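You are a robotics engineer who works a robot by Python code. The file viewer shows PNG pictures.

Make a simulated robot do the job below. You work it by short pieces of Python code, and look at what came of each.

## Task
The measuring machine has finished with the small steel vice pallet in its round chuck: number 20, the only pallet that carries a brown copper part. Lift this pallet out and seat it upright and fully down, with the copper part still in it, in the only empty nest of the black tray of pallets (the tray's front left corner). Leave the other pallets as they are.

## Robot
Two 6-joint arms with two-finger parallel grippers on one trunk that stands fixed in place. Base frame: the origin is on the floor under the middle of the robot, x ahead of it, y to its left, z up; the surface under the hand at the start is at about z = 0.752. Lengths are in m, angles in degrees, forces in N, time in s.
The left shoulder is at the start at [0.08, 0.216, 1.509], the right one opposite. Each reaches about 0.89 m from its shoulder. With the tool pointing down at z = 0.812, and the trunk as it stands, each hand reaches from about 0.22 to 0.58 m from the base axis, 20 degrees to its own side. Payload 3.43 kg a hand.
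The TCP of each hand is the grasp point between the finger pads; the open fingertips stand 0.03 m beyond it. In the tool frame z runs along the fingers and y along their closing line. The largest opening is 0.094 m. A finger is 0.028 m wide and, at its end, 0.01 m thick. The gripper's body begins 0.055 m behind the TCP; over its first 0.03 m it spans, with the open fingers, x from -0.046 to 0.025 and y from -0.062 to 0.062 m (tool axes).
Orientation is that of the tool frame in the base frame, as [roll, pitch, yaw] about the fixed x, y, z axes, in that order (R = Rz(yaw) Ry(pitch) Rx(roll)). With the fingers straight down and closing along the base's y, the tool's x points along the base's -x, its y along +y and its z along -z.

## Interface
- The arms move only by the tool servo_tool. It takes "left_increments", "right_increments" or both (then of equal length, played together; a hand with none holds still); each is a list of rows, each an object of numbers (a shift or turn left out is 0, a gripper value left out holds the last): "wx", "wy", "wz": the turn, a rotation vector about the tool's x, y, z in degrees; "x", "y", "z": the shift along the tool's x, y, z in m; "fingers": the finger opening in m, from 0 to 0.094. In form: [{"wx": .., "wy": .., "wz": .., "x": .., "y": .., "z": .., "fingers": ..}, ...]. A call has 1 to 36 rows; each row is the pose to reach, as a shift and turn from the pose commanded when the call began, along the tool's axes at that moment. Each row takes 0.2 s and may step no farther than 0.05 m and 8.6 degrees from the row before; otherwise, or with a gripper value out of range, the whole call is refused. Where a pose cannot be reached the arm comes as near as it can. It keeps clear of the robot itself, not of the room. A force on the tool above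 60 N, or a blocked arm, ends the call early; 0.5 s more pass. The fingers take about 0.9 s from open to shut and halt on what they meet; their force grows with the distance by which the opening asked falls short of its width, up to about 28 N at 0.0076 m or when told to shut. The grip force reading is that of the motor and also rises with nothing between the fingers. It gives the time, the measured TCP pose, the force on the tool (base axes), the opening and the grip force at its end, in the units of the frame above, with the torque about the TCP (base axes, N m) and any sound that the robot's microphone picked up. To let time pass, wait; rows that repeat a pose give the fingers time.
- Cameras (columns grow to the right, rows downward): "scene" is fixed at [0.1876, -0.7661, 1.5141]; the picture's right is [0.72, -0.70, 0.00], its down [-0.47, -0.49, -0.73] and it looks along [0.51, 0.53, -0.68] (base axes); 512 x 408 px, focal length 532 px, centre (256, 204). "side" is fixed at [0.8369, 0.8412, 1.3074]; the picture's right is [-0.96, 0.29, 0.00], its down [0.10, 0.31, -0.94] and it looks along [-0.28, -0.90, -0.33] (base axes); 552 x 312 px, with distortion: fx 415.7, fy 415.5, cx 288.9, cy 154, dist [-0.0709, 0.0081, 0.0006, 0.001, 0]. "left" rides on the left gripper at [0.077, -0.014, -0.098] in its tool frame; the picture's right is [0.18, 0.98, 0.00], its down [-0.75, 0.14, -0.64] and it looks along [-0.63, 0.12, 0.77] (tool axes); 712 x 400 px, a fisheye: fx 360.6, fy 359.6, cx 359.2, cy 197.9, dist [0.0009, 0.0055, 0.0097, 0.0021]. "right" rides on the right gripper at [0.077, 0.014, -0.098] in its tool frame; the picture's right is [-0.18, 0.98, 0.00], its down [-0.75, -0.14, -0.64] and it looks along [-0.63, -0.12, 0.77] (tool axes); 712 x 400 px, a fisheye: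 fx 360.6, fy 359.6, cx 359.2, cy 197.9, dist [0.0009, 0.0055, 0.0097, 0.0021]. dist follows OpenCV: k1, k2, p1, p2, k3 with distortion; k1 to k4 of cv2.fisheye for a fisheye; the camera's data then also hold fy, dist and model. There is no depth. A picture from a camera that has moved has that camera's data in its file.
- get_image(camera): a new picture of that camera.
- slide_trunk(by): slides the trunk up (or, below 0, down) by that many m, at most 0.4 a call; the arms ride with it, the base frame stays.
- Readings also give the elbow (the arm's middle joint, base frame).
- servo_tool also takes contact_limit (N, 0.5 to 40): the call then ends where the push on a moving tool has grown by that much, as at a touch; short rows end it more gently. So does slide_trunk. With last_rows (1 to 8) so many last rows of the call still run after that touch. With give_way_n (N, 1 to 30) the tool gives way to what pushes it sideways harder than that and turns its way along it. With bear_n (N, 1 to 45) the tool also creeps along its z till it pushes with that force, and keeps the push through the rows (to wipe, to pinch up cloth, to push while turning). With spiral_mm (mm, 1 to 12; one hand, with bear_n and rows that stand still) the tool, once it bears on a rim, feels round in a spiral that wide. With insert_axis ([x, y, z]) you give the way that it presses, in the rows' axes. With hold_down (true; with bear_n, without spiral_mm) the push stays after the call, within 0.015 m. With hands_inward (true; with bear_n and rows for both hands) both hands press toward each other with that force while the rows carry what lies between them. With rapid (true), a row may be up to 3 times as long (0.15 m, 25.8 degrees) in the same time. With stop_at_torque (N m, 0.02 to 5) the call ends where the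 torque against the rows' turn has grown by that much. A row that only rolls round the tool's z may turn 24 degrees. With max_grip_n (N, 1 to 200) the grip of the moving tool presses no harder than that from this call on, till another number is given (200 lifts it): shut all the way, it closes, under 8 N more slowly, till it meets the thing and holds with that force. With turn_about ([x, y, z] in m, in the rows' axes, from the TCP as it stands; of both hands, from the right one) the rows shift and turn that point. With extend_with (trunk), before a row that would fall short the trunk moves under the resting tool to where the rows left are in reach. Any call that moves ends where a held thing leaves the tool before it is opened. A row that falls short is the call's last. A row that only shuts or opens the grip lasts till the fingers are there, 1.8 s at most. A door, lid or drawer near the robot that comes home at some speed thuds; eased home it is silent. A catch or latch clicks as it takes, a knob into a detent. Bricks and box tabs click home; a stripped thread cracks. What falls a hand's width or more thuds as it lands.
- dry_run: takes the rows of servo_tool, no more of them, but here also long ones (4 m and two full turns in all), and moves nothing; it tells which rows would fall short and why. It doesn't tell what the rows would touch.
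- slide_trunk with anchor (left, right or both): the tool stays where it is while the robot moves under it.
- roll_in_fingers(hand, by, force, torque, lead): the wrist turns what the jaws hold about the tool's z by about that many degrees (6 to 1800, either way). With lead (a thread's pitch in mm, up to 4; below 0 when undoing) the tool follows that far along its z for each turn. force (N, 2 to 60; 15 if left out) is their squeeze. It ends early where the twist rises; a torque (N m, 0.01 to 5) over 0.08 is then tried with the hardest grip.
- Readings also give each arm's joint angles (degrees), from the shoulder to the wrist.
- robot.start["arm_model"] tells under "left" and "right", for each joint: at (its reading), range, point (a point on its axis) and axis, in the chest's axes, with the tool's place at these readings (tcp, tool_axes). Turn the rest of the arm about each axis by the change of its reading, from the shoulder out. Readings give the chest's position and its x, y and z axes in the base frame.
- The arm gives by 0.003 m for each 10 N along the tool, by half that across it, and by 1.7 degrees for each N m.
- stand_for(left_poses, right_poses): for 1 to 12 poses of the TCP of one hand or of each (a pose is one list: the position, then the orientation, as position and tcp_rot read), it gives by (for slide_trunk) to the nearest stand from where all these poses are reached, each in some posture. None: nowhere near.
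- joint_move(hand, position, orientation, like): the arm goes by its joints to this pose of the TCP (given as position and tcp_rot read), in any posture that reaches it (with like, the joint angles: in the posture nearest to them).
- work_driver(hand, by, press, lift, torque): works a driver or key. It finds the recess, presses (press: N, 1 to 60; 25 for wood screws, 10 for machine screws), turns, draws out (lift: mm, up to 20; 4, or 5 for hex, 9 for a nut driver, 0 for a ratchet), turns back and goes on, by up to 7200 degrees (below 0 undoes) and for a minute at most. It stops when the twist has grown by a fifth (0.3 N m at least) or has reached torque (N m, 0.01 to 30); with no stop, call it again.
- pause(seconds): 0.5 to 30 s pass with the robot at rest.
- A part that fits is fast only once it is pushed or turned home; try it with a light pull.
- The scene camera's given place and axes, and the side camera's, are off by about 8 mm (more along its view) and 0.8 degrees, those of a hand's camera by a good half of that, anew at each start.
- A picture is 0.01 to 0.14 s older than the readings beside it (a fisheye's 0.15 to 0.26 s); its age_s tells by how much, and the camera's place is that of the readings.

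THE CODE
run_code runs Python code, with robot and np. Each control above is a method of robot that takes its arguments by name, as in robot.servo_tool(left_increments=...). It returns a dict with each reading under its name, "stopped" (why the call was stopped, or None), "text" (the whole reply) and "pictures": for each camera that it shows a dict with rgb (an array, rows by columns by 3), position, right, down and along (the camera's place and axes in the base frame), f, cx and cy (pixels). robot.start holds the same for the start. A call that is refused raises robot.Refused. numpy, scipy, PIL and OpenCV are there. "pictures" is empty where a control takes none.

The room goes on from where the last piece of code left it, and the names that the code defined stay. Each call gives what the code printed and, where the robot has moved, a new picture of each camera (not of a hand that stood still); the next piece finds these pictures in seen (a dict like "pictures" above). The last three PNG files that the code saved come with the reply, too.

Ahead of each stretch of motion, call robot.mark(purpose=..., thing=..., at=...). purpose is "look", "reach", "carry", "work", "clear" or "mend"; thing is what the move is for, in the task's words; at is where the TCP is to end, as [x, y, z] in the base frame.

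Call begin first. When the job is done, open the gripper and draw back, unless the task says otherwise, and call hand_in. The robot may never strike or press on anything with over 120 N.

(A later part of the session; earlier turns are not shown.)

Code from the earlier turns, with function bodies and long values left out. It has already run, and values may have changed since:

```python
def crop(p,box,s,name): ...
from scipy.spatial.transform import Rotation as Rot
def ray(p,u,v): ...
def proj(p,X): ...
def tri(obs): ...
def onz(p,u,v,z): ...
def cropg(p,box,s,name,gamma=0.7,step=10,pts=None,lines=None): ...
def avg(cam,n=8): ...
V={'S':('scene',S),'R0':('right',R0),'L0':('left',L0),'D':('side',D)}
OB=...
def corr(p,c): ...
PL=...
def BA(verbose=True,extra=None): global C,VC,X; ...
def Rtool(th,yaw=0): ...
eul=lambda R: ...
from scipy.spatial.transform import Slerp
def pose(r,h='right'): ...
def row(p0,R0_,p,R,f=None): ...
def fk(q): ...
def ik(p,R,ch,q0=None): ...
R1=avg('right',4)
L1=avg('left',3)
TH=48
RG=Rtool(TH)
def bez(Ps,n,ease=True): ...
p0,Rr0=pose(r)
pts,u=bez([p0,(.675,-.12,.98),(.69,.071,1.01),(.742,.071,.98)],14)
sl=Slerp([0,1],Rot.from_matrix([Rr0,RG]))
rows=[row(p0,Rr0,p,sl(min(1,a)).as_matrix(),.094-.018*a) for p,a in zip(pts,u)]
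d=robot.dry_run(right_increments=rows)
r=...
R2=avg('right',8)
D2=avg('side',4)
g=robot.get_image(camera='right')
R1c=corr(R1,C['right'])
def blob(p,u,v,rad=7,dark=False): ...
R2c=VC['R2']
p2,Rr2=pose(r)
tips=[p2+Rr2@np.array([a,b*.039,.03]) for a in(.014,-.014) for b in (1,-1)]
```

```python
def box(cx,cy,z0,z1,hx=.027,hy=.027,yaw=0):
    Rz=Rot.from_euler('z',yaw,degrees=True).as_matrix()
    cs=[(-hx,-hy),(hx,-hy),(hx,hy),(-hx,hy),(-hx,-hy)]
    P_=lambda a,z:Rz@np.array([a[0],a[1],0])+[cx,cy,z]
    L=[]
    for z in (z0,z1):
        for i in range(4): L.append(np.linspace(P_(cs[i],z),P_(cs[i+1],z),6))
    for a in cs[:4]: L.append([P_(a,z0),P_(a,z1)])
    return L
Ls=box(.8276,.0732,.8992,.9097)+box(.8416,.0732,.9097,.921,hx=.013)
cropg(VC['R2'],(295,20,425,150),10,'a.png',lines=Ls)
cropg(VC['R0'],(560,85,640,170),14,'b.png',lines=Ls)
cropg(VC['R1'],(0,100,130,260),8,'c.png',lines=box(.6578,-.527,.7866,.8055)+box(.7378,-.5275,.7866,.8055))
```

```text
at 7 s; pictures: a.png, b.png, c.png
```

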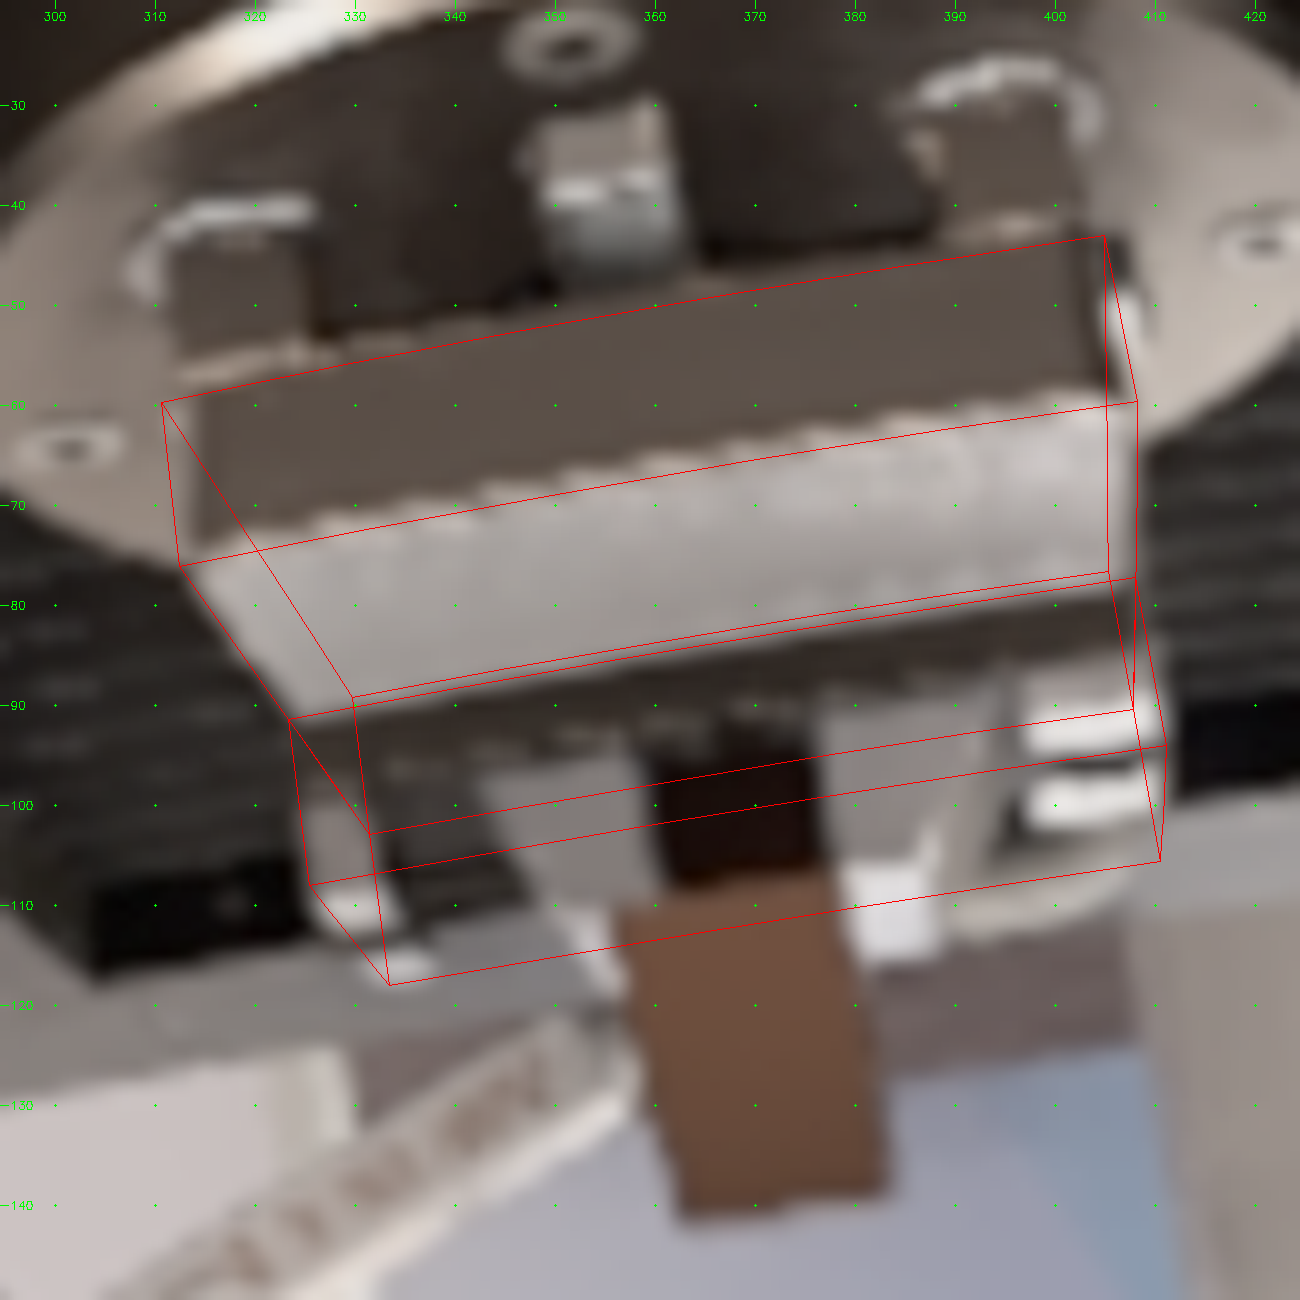

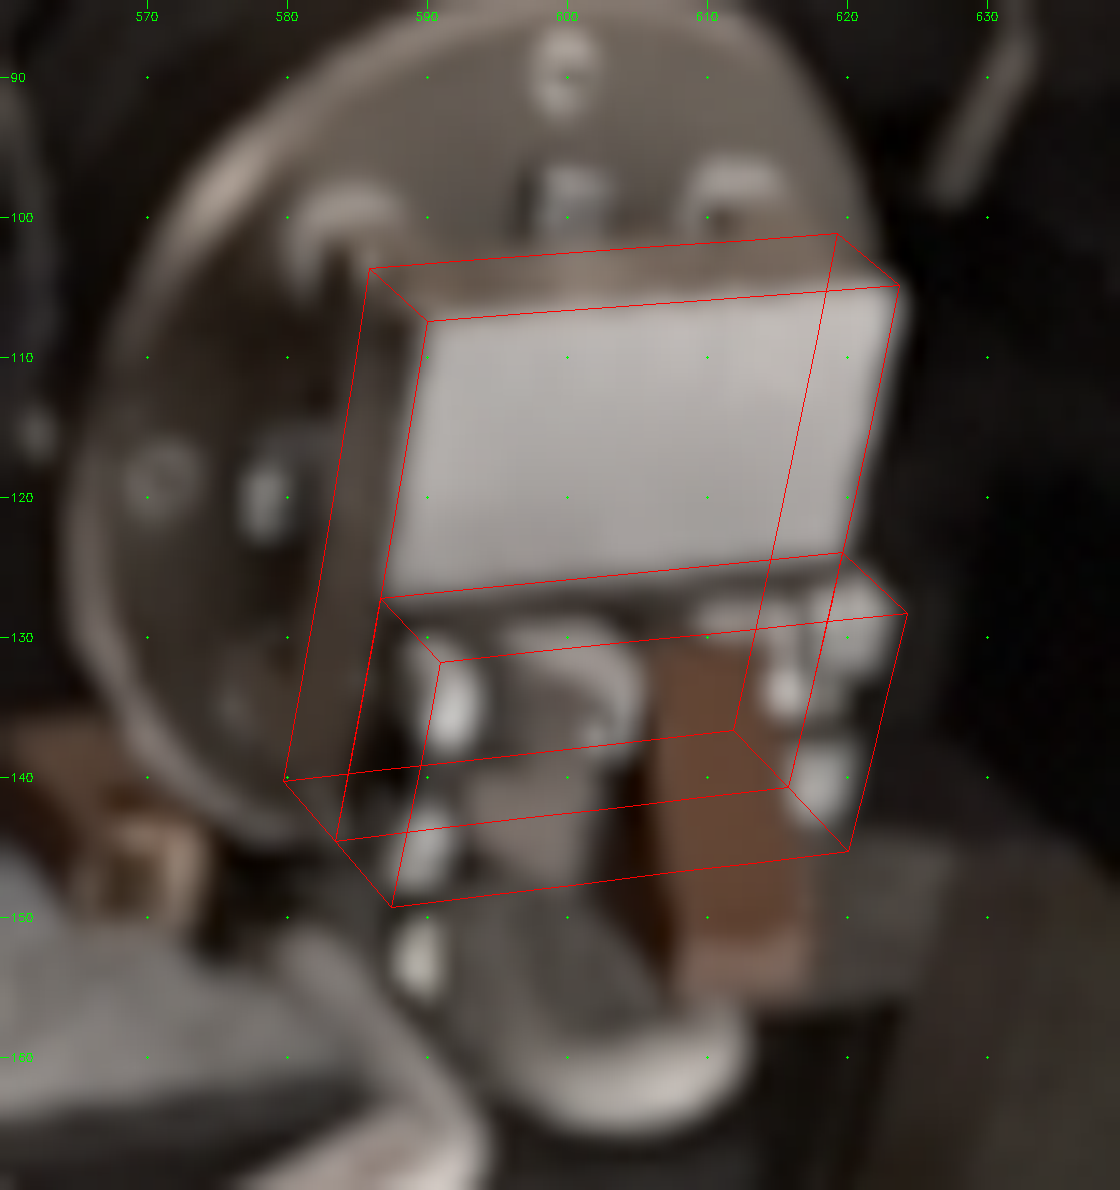

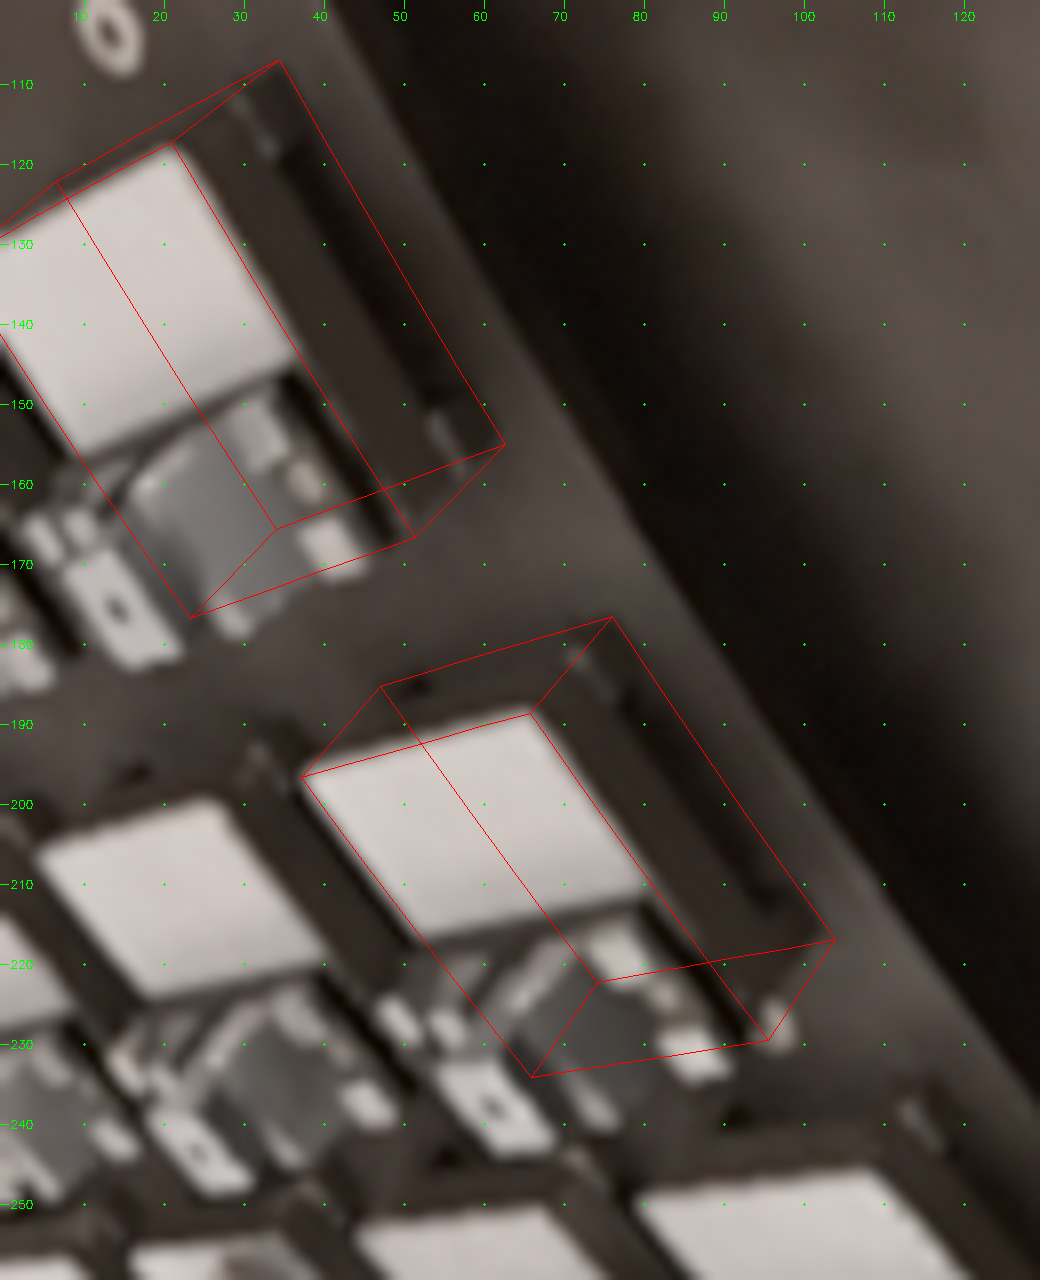

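```python
p0,Rr0=pose(r)
G=np.array([.813,.0730,.9262])
pts,u=bez([p0,G],8)
sl=Slerp([0,1],Rot.from_matrix([Rr0,RG]))
rows=[row(p0,Rr0,p,sl(min(1,a)).as_matrix()) for p,a in zip(pts,u)]
d=robot.dry_run(right_increments=rows); print(d['text'])
if 'every row' in d['text']:
    robot.mark(purpose='reach',thing='vice pallet number 20',at=G.tolist())
    r=robot.servo_tool(right_increments=rows); print(r['text'])
R3=avg('right',8); r3=r
cropg(corr(R3,C['right']),(220,50,520,260),4,'a.png',step=20,lines=Ls,pts=[X['cs'],X['csR']])
```

```text
every row is in reach
time: 9.2
left_position: [0.5464, 0.4351, 0.8265]
left_tcp_rot: [-180.0, 0.0, 180.0]
left_wrist_force: [0.3, -0.7, 0.8]
left_torque: [-0.01, -0.02, 0.01]
left_opening: 0.0938
left_grip_force: 0.0
left_joint angles: [25.2, 28.1, 0.0, 82.3, 0.0, -110.4, -25.2]
left_elbow: [0.265, 0.3035, 0.9552]
right_position: [0.8155, 0.0763, 0.9253]
right_tcp_rot: [-179.7, 48.2, -179.8]
right_wrist_force: [0.6, 0.4, -0.5]
right_torque: [-0.03, 0.0, 0.0]
right_opening: 0.078
right_grip_force: 0.0
right_joint angles: [-26.6, 61.9, 0.0, 24.3, -28.3, -44.9, 39.1]
right_elbow: [0.3811, -0.0656, 1.1223]
right joints allow a turn about the tool's z of: [130.0, -220.0]
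trunk travel left (down, up): [-0.59, 0.25]
chest position: [-0.0005, 0.0007, 1.259]
chest axes: [[1.0, 0.0, -0.0003], [0.0, 1.0, 0.0], [0.0003, 0.0, 1.0]]
at 9 s; pictures: scene, right, side, a.png
```

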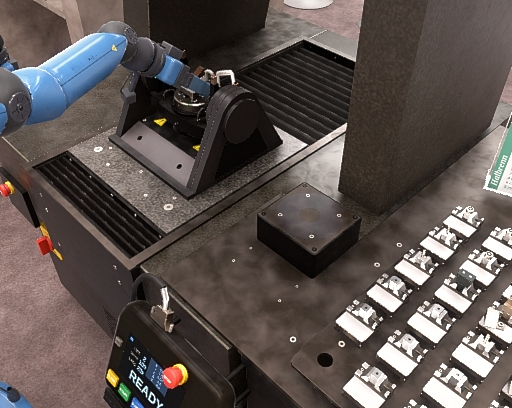

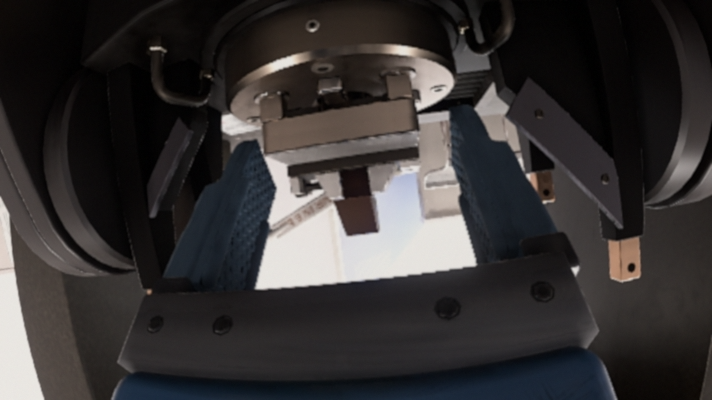

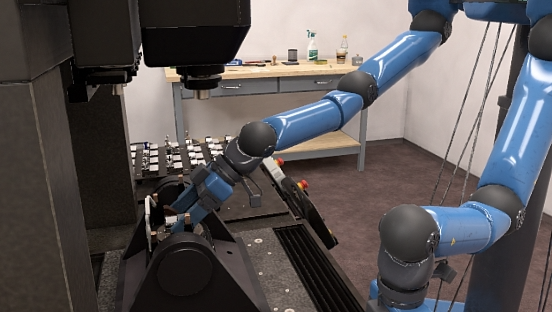

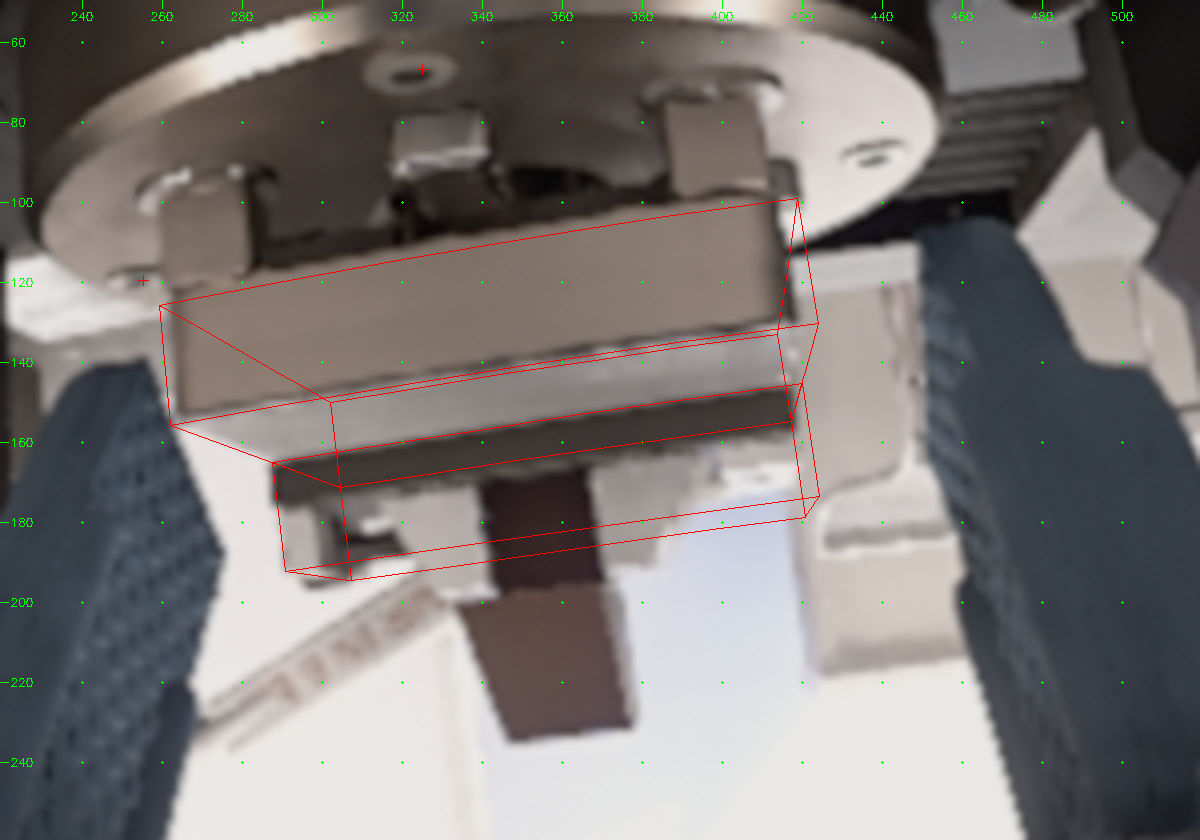

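```python
V['R3']=('right',R3)
OB['cs']['R3']=(322,67.5); OB['csR']['R3']=(253,118.7)
OB['csL']=dict(R2=(420.6,43.8),R3=(438,89.3))
OB['BL']['R3']=(418,146); OB['BR']['R3']=(287.3,166)
OB['nutR']['R3']=(157,47); OB['postFL']['R3']=(626.5,280); OB['postBL']['R3']=(543.5,202)
PL.append(['cs','csR','csL'])
BA(['FR','FL','BL','BR','cs','csR','csL','hole','ring','t5','s1','postFL','postBL','nutR'])
def onx(p,u,v,x):
    o,d=ray(p,u,v); return (o+d*(x-o[0])/d[0]).round(4)
R3c=corr(R3,C['right'])
cx=(X['csR'][0]+X['csL'][0])/2
print('fingers',onx(R3c,257,139.5,.828),onx(R3c,449.5,108,.828),onx(R3c,275.5,188,.8465),onx(R3c,451,163,.8465))
print('pallet',onx(R3c,287.3,166,X['BR'][0]),onx(R3c,418,146,X['BL'][0]),onx(R3c,253,118.7,cx),onx(R3c,438,89.3,cx))
print(VC['R3']['position']-R3c['position'])
```

```text
scene [ 6.1 -4.1  9.3] [-0.06  0.33  0.1 ]
side [ 3.4 -2.2  2.8] [-0.27  0.17 -0.  ]
right [-0.9 -1.  -3.1] [ 0.07  0.01 -0.19]
left [ 0.6  3.  -0.5] [ 0.29  0.24 -0.2 ]
FR [0.8002 0.0455 0.9098] {'S': (-0.2, 0.1), 'R0': (-0.1, -0.0), 'L0': (0.6, -0.3), 'R2': (-0.1, 0.3)}
FL [0.8007 0.1    0.9088] {'S': (0.6, 0.3), 'R0': (-0.4, -0.1), 'L0': (-0.7, 0.1), 'R2': (0.4, -0.0)}
BL [0.829  0.0997 0.9104] {'S': (0.6, 0.2), 'R0': (-0.1, -0.3), 'L0': (-0.1, 0.4), 'R2': (0.2, -0.7), 'R3': (-0.1, 0.3)}
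BR [0.829  0.046  0.9104] {'S': (0.2, -0.2), 'R0': (0.0, -0.1), 'L0': (0.5, -0.3), 'R2': (-0.1, 0.1), 'R3': (0.0, 0.1)}
postFL [0.8113 0.175  0.9735] {'S': (-0.2, -0.3), 'R0': (0.5, -0.4), 'D': (0.2, -0.5), 'R2': (-0.0, 0.3), 'R3': (-0.2, -0.4)}
postBL [0.8716 0.1658 0.9409] {'S': (-0.1, 0.3), 'R0': (0.4, 0.1), 'D': (-0.1, -0.1), 'R2': (-0.4, 0.1), 'R3': (0.2, -0.1)}
s1 [ 0.6611 -0.0444  0.7548] {'S': (-0.1, -0.1), 'L0': (-0.0, -0.1), 'D': (0.0, 0.1), 'R1': (-0.1, 0.1)}
t5 [ 0.5864 -0.4554  0.7544] {'S': (-0.1, 0.0), 'D': (0.1, -0.1), 'R1': (-0.0, 0.1)}
ring [ 0.6183 -0.5276  0.7874] {'S': (0.1, -0.1), 'R0': (-0.1, -0.2), 'D': (0.1, -0.2), 'R1': (0.2, 0.0)}
hole [ 0.578  -0.5278  0.7874] {'S': (0.0, -0.0), 'D': (0.0, -0.0)}
nutR [0.7853 0.0128 0.865 ] {'S': (0.0, 0.1), 'R0': (0.2, 0.7), 'L0': (0.5, 0.0), 'R2': (0.9, 0.6), 'R3': (-0.8, -0.4)}
cs [0.7887 0.0725 0.8883] {'S': (-0.0, -0.3), 'R0': (-0.1, 0.0), 'L0': (-0.1, 0.2), 'R2': (-0.4, -0.2), 'R3': (0.2, -0.0)}
csR [0.8275 0.0333 0.888 ] {'R0': (-0.1, -0.1), 'R2': (-0.6, -0.6), 'R3': (0.4, 0.4)}
csL [0.8288 0.1116 0.888 ] {'R2': (-0.1, -0.0), 'R3': (0.1, 0.0)}
fingers [0.828  0.0338 0.8971] [0.828  0.1143 0.8967] [0.8465 0.0333 0.9169] [0.8465 0.114  0.9169]
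pallet [0.829  0.0457 0.9104] [0.829  0.0994 0.9102] [0.8281 0.0326 0.8875] [0.8281 0.1111 0.8882]
[-0.0003  0.0003  0.0001]
at 9 s; pictures: none, as the robot has not moved
```

```python
robot.mark(purpose='reach',thing='vice pallet number 20',at=[.8155,.0745,.9253])
r=robot.servo_tool(right_increments=[dict(y=-.0015,fingers=.066),dict(y=-.0015,fingers=0.0)]); print(r['text'])
R4=avg('right',8); r4=r
cropg(corr(R4,C['right']),(220,50,520,260),4,'a.png',step=20,pts=[X['cs'],X['csR'],X['csL']])
```

```text
time: 10.9
left_position: [0.5465, 0.4352, 0.8265]
left_tcp_rot: [-180.0, 0.0, 180.0]
left_wrist_force: [-0.4, -0.1, -1.1]
left_torque: [-0.01, 0.0, -0.02]
left_opening: 0.0938
left_grip_force: 0.0
left_joint angles: [25.2, 28.1, 0.0, 82.3, 0.0, -110.4, -25.2]
left_elbow: [0.265, 0.3035, 0.9552]
right_position: [0.8154, 0.0727, 0.925]
right_tcp_rot: [-179.8, 48.0, -179.8]
right_wrist_force: [-1.3, -0.1, 0.0]
right_torque: [0.0, 0.04, -0.02]
right_opening: 0.0549
right_grip_force: 28.1
right_joint angles: [-26.4, 61.4, 0.0, 25.3, -27.7, -45.4, 38.5]
right_elbow: [0.3803, -0.0643, 1.1166]
right joints allow a turn about the tool's z of: [130.0, -210.0]
trunk travel left (down, up): [-0.59, 0.25]
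chest position: [-0.0004, 0.0007, 1.259]
chest axes: [[1.0, 0.0, -0.0004], [0.0, 1.0, -0.0001], [0.0004, 0.0001, 1.0]]
at 11 s; pictures: scene, right, side, a.png
```

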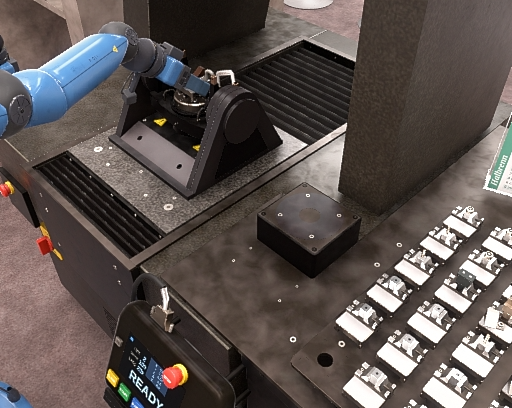

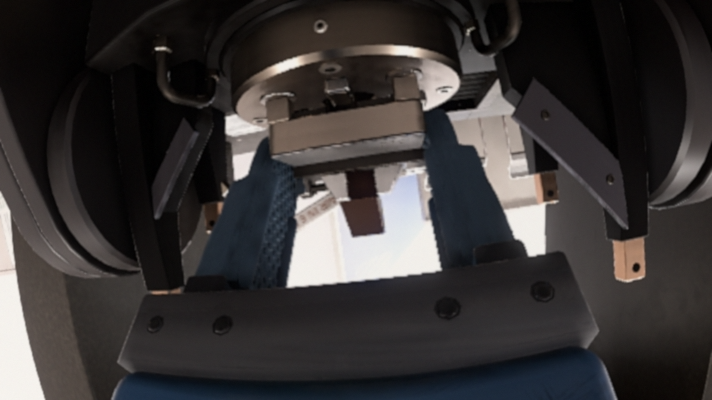

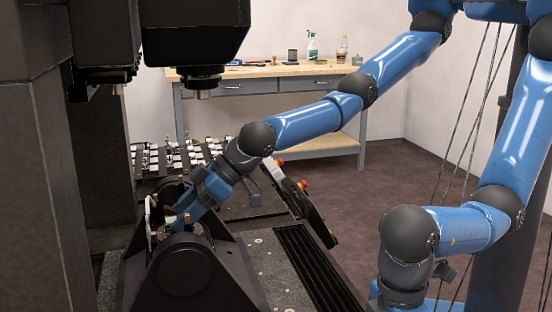

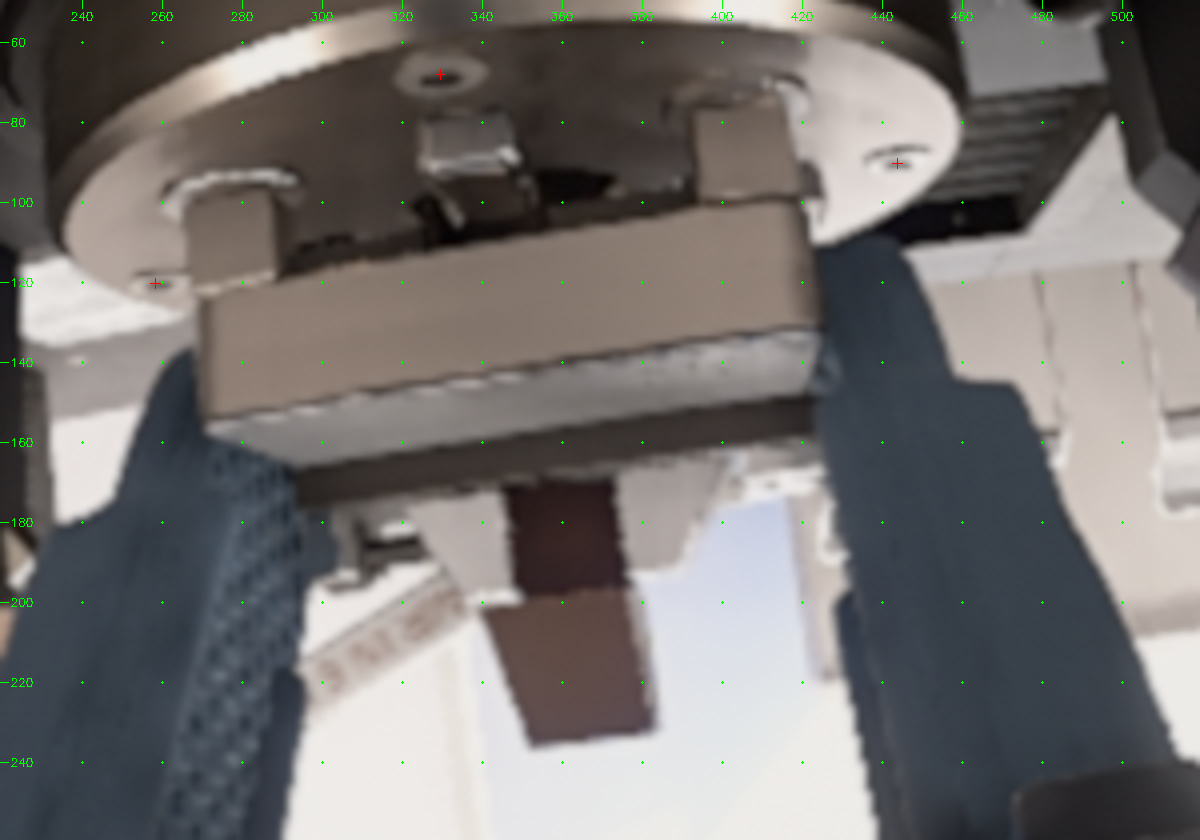

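```python
p0,Rr0=pose(r)
rows=[row(p0,Rr0,p0+[0,0,h],Rr0) for h in (.002,.006,.012,.02,.03,.04,.05,.06)]
robot.mark(purpose='carry',thing='vice pallet number 20',at=(p0+[0,0,.06]).tolist())
r=robot.servo_tool(right_increments=rows,contact_limit=16); print(r['text'])
R5=avg('right',8); r5=r
cropg(corr(R5,C['right']),(220,0,520,260),4,'a.png',step=20)
```

```text
time: 13.2
left_position: [0.5463, 0.4351, 0.8266]
left_tcp_rot: [-180.0, 0.0, 180.0]
left_wrist_force: [-0.6, 0.5, -0.5]
left_torque: [0.0, -0.01, 0.01]
left_opening: 0.0938
left_grip_force: 0.0
left_joint angles: [25.2, 28.1, 0.0, 82.3, 0.0, -110.4, -25.2]
left_elbow: [0.265, 0.3035, 0.9552]
right_position: [0.8158, 0.0731, 0.9658]
right_tcp_rot: [-179.9, 47.8, -179.7]
right_wrist_force: [0.1, 0.7, 0.0]
right_torque: [0.03, 0.01, -0.02]
right_opening: 0.0082
right_grip_force: 0.1
right_joint angles: [-26.3, 59.7, 0.0, 36.0, -24.2, -53.5, 33.1]
right_elbow: [0.3805, -0.068, 1.1059]
right joints allow a turn about the tool's z of: [140.0, -200.0]
trunk travel left (down, up): [-0.59, 0.25]
chest position: [-0.0006, 0.0007, 1.259]
chest axes: [[1.0, 0.0, -0.0002], [0.0, 1.0, -0.0001], [0.0002, 0.0001, 1.0]]
stopped in row 6 (right hand): the held thing left the tool; the commanded pose is now the measured one
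at 13 s; pictures: scene, right, side, a.png
```

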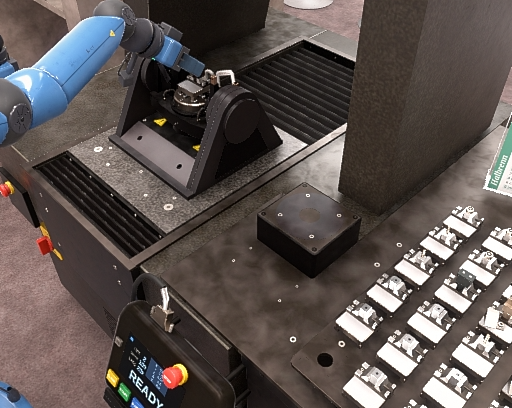

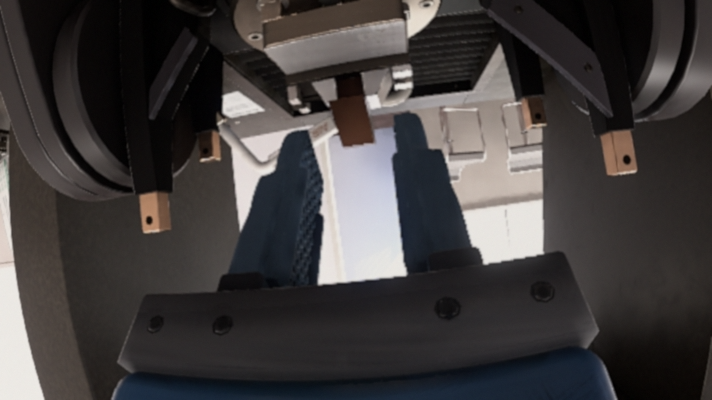

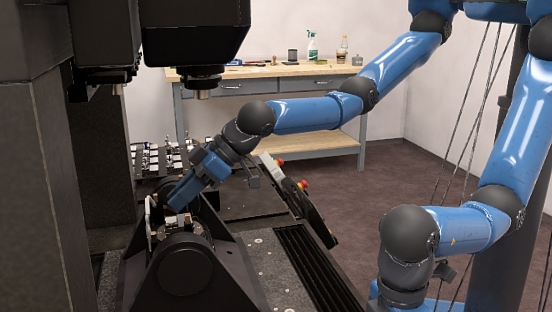

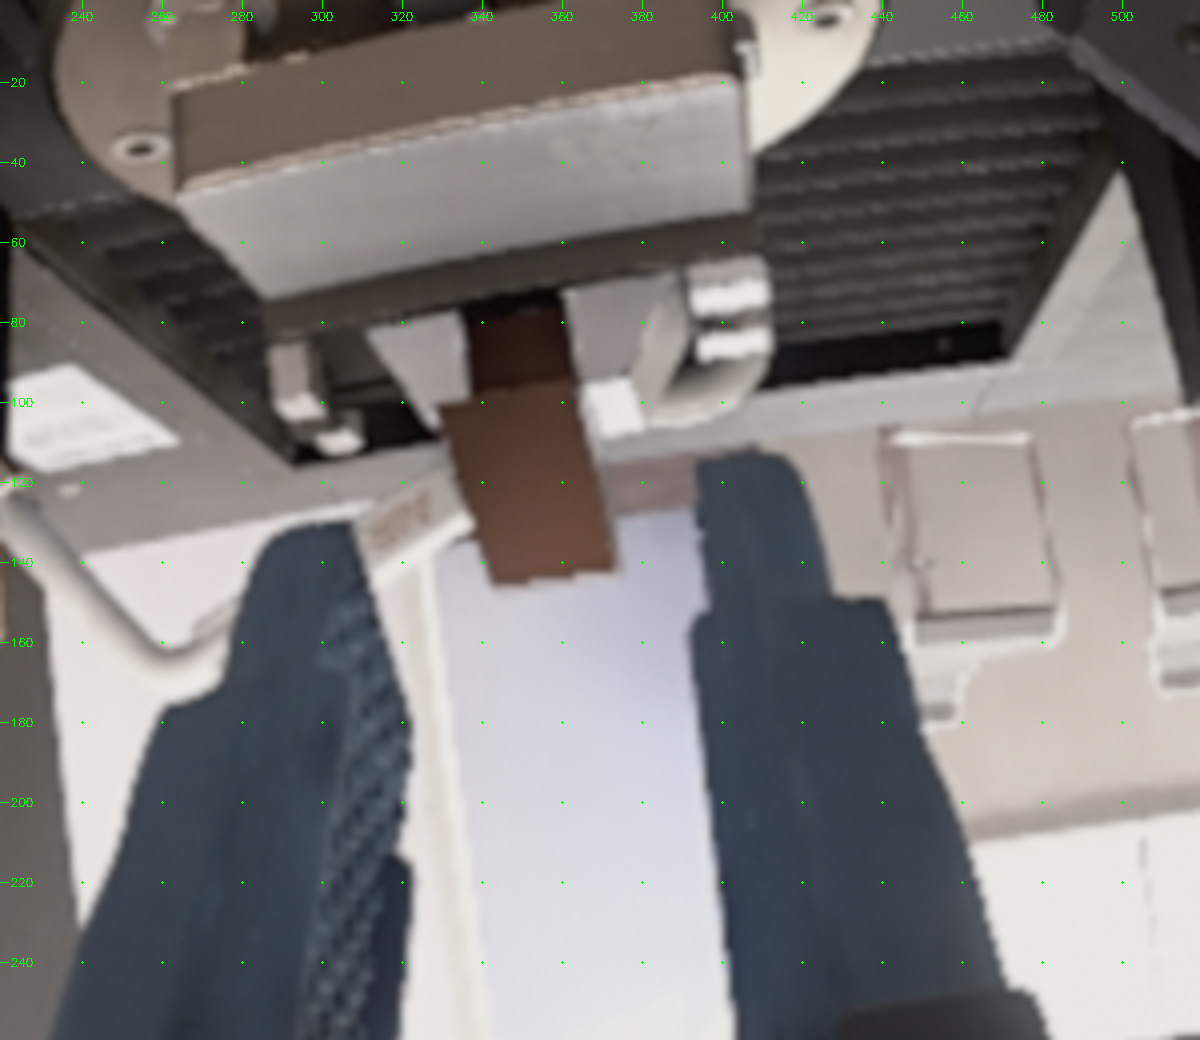

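```python
r=robot.pause(seconds=.5); print(r['text'])
R5=avg('right',8); r5=r; S5=avg('scene',6); D5=avg('side',6)
Ls=box(.828,.0725,.8995,.910)
cropg(corr(R5,C['right']),(220,0,460,200),5,'a.png',step=20,lines=Ls,pts=[X['cs'],X['csR'],X['csL']])
cropg(S5,(140,30,260,140),10,'b.png')
cropg(D5,(125,160,235,260),11,'c.png')
```

```text
time: 13.8
left_position: [0.5464, 0.4351, 0.8265]
left_tcp_rot: [-180.0, 0.0, 180.0]
left_wrist_force: [1.0, -0.6, -0.3]
left_mean force: [0.38, -0.29, -0.03]
left_torque: [0.0, 0.0, -0.01]
left_opening: 0.0938
left_grip_force: 0.0
left_joint angles: [25.2, 28.1, 0.0, 82.3, 0.0, -110.4, -25.2]
left_elbow: [0.265, 0.3035, 0.9552]
right_position: [0.816, 0.0732, 0.9658]
right_tcp_rot: [-179.9, 47.8, -179.7]
right_wrist_force: [-1.1, -0.9, 0.3]
right_mean force: [0.06, -0.19, -0.24]
right_torque: [0.01, 0.02, -0.01]
right_opening: 0.0
right_grip_force: 19.8
right_joint angles: [-26.3, 59.8, 0.0, 35.9, -24.2, -53.5, 33.2]
right_elbow: [0.3754, -0.0667, 1.1095]
trunk travel left (down, up): [-0.59, 0.25]
chest position: [-0.0006, 0.0007, 1.259]
chest axes: [[1.0, 0.0, -0.0003], [0.0, 1.0, -0.0001], [0.0003, 0.0001, 1.0]]
at 14 s; pictures: scene, right, side, a.png, b.png, c.png
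```

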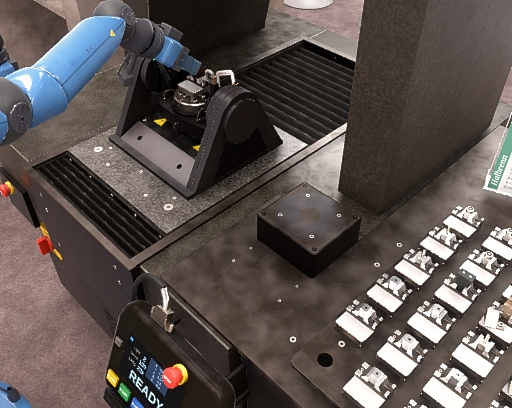

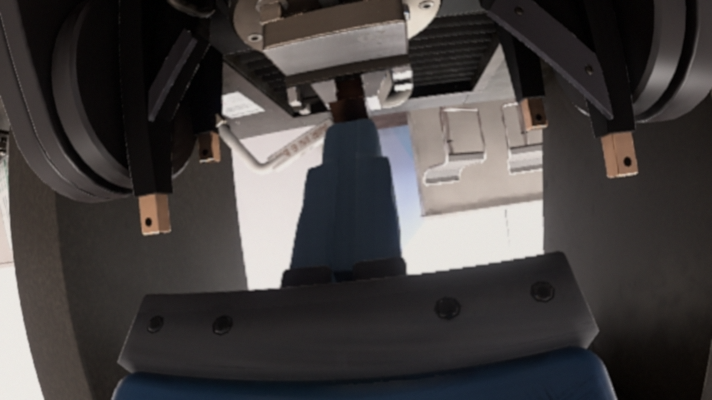

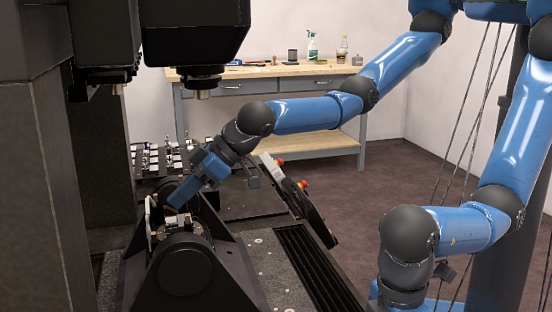

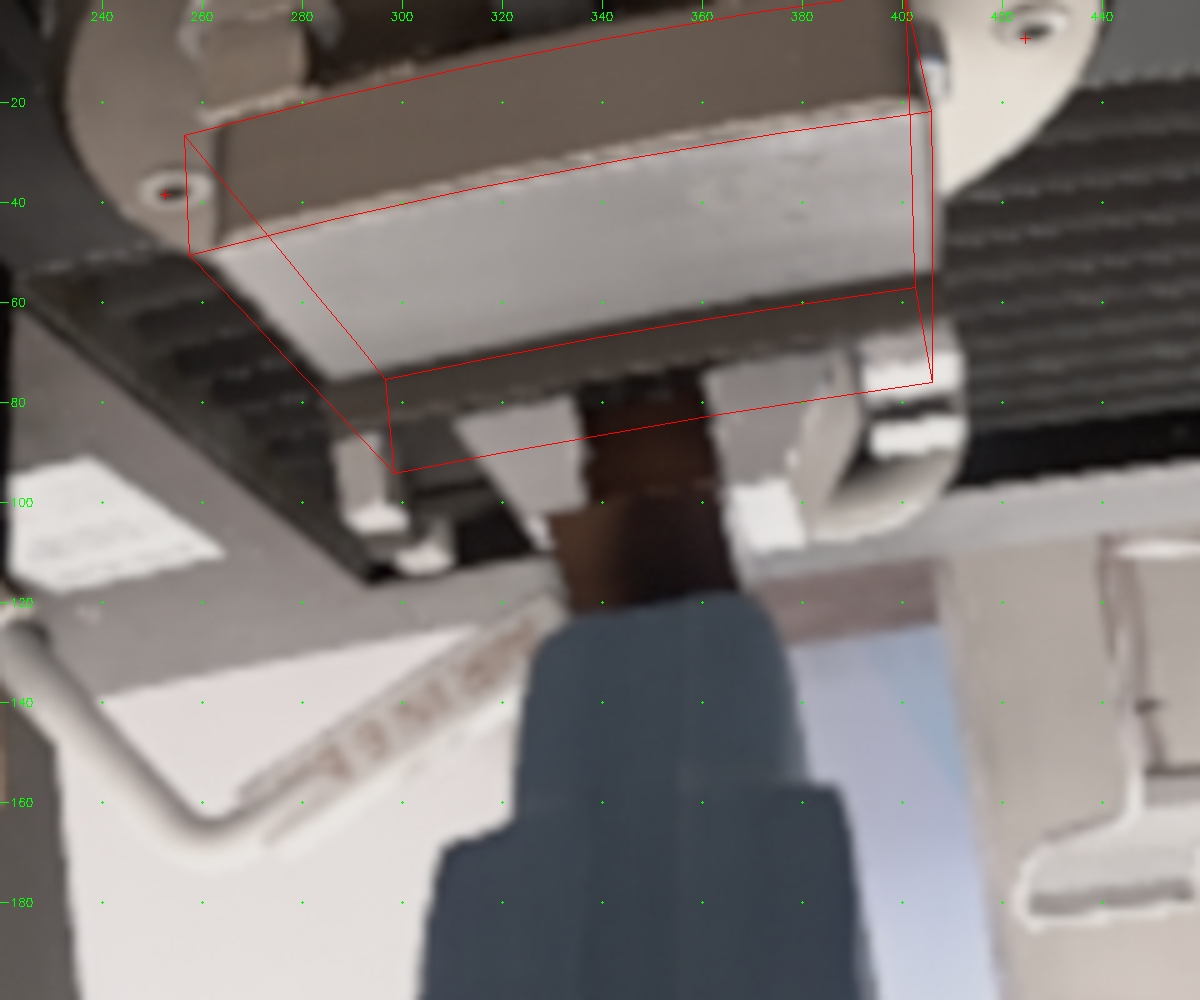

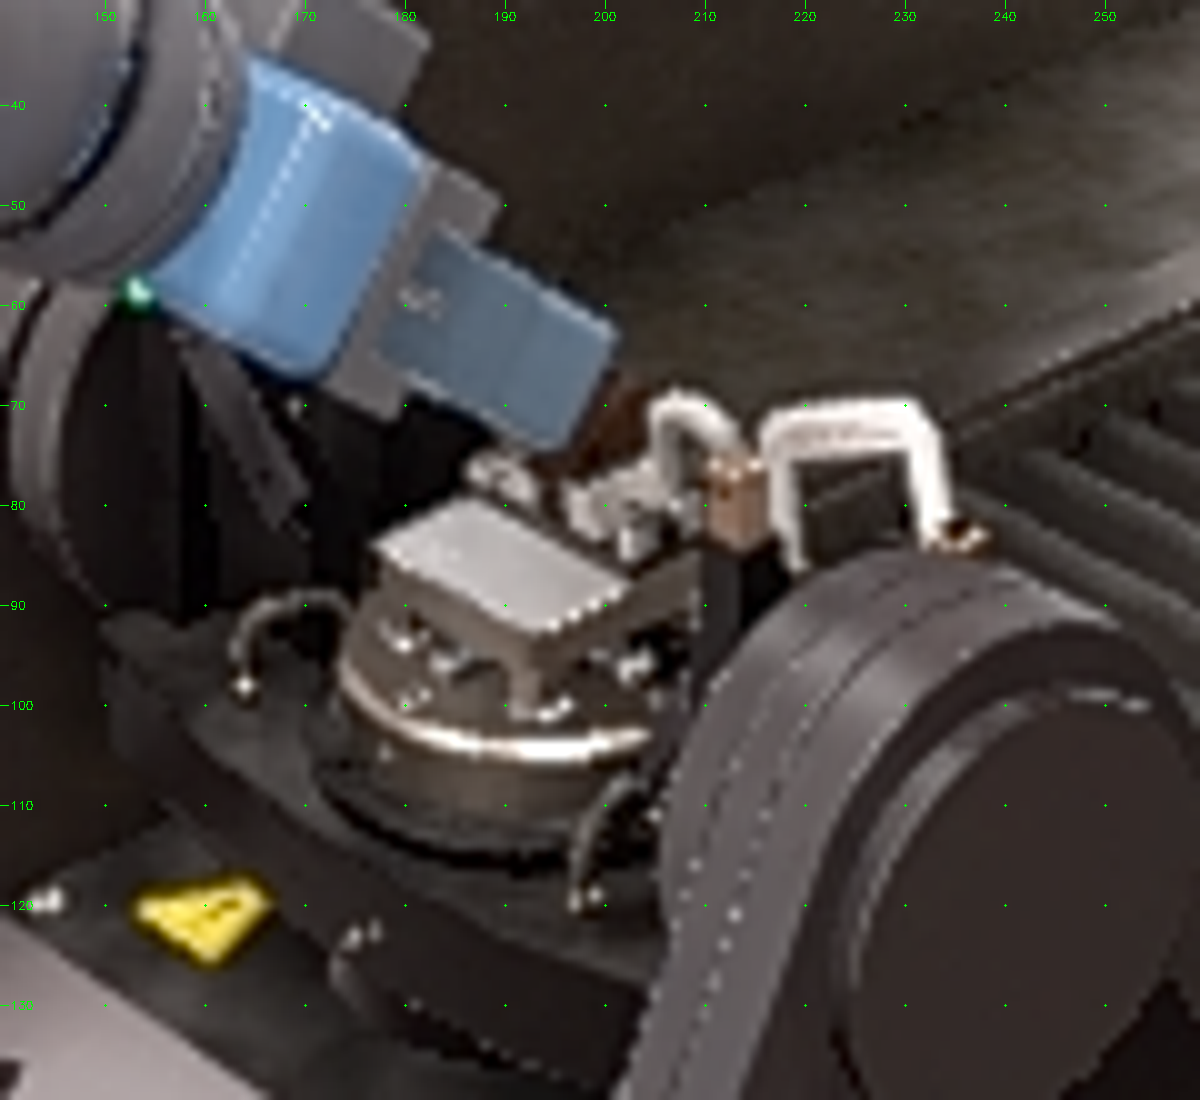

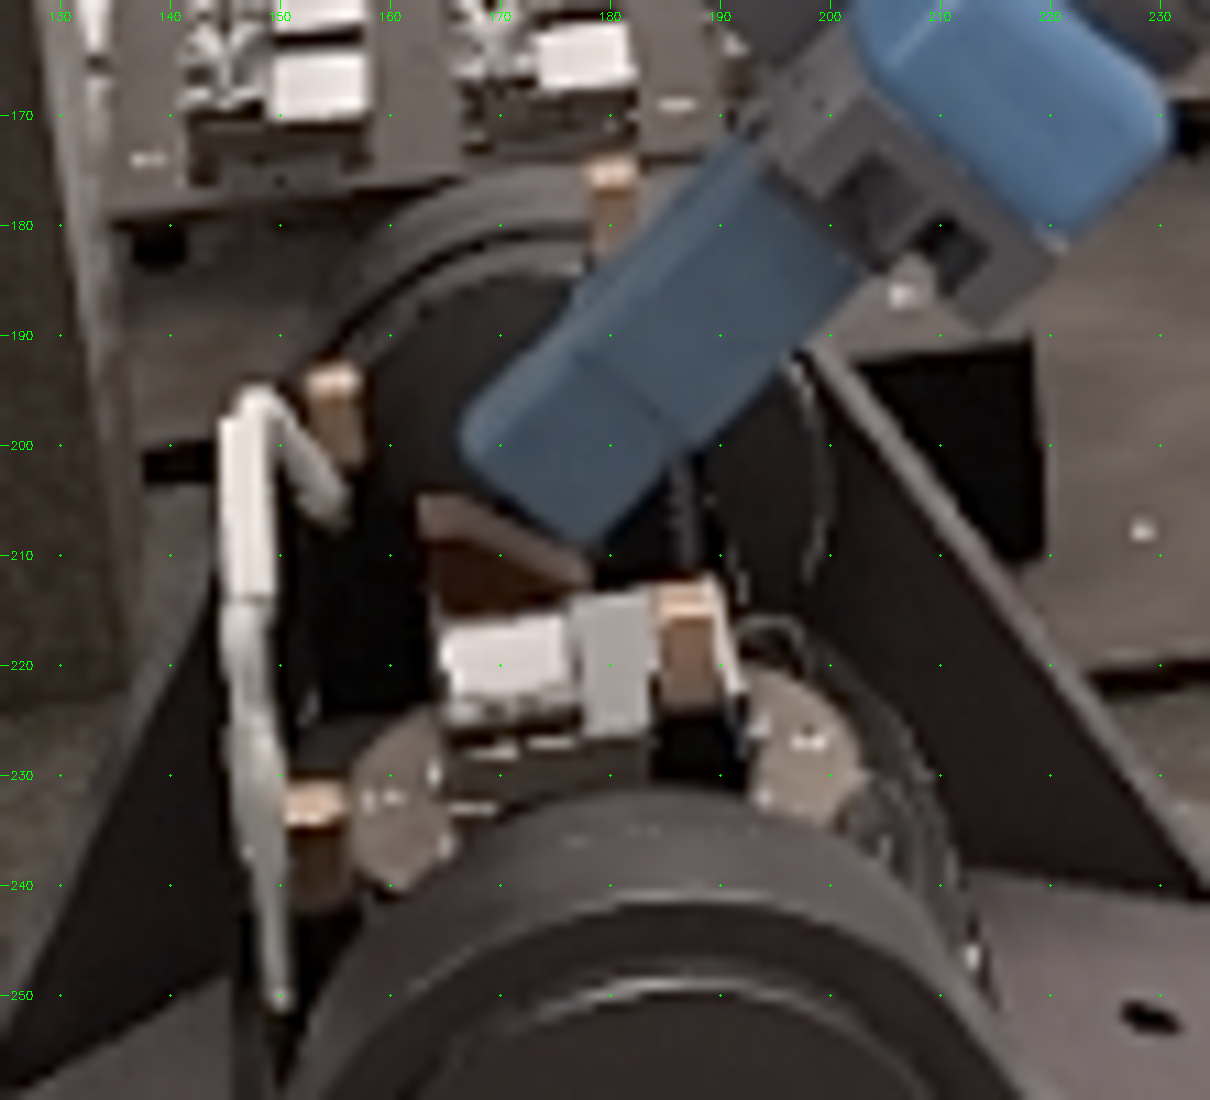

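```python
S5=avg('scene',16)
cropg(S5,(350,295,470,408),11,'a.png',gamma=.6)
cropg(VC['R0'],(565,95,625,165),16,'b.png',gamma=.45)
cropg(VC['R1'],(662,215,712,330),11,'c.png',gamma=.5)
```

```text
at 14 s; pictures: a.png, b.png, c.png
```

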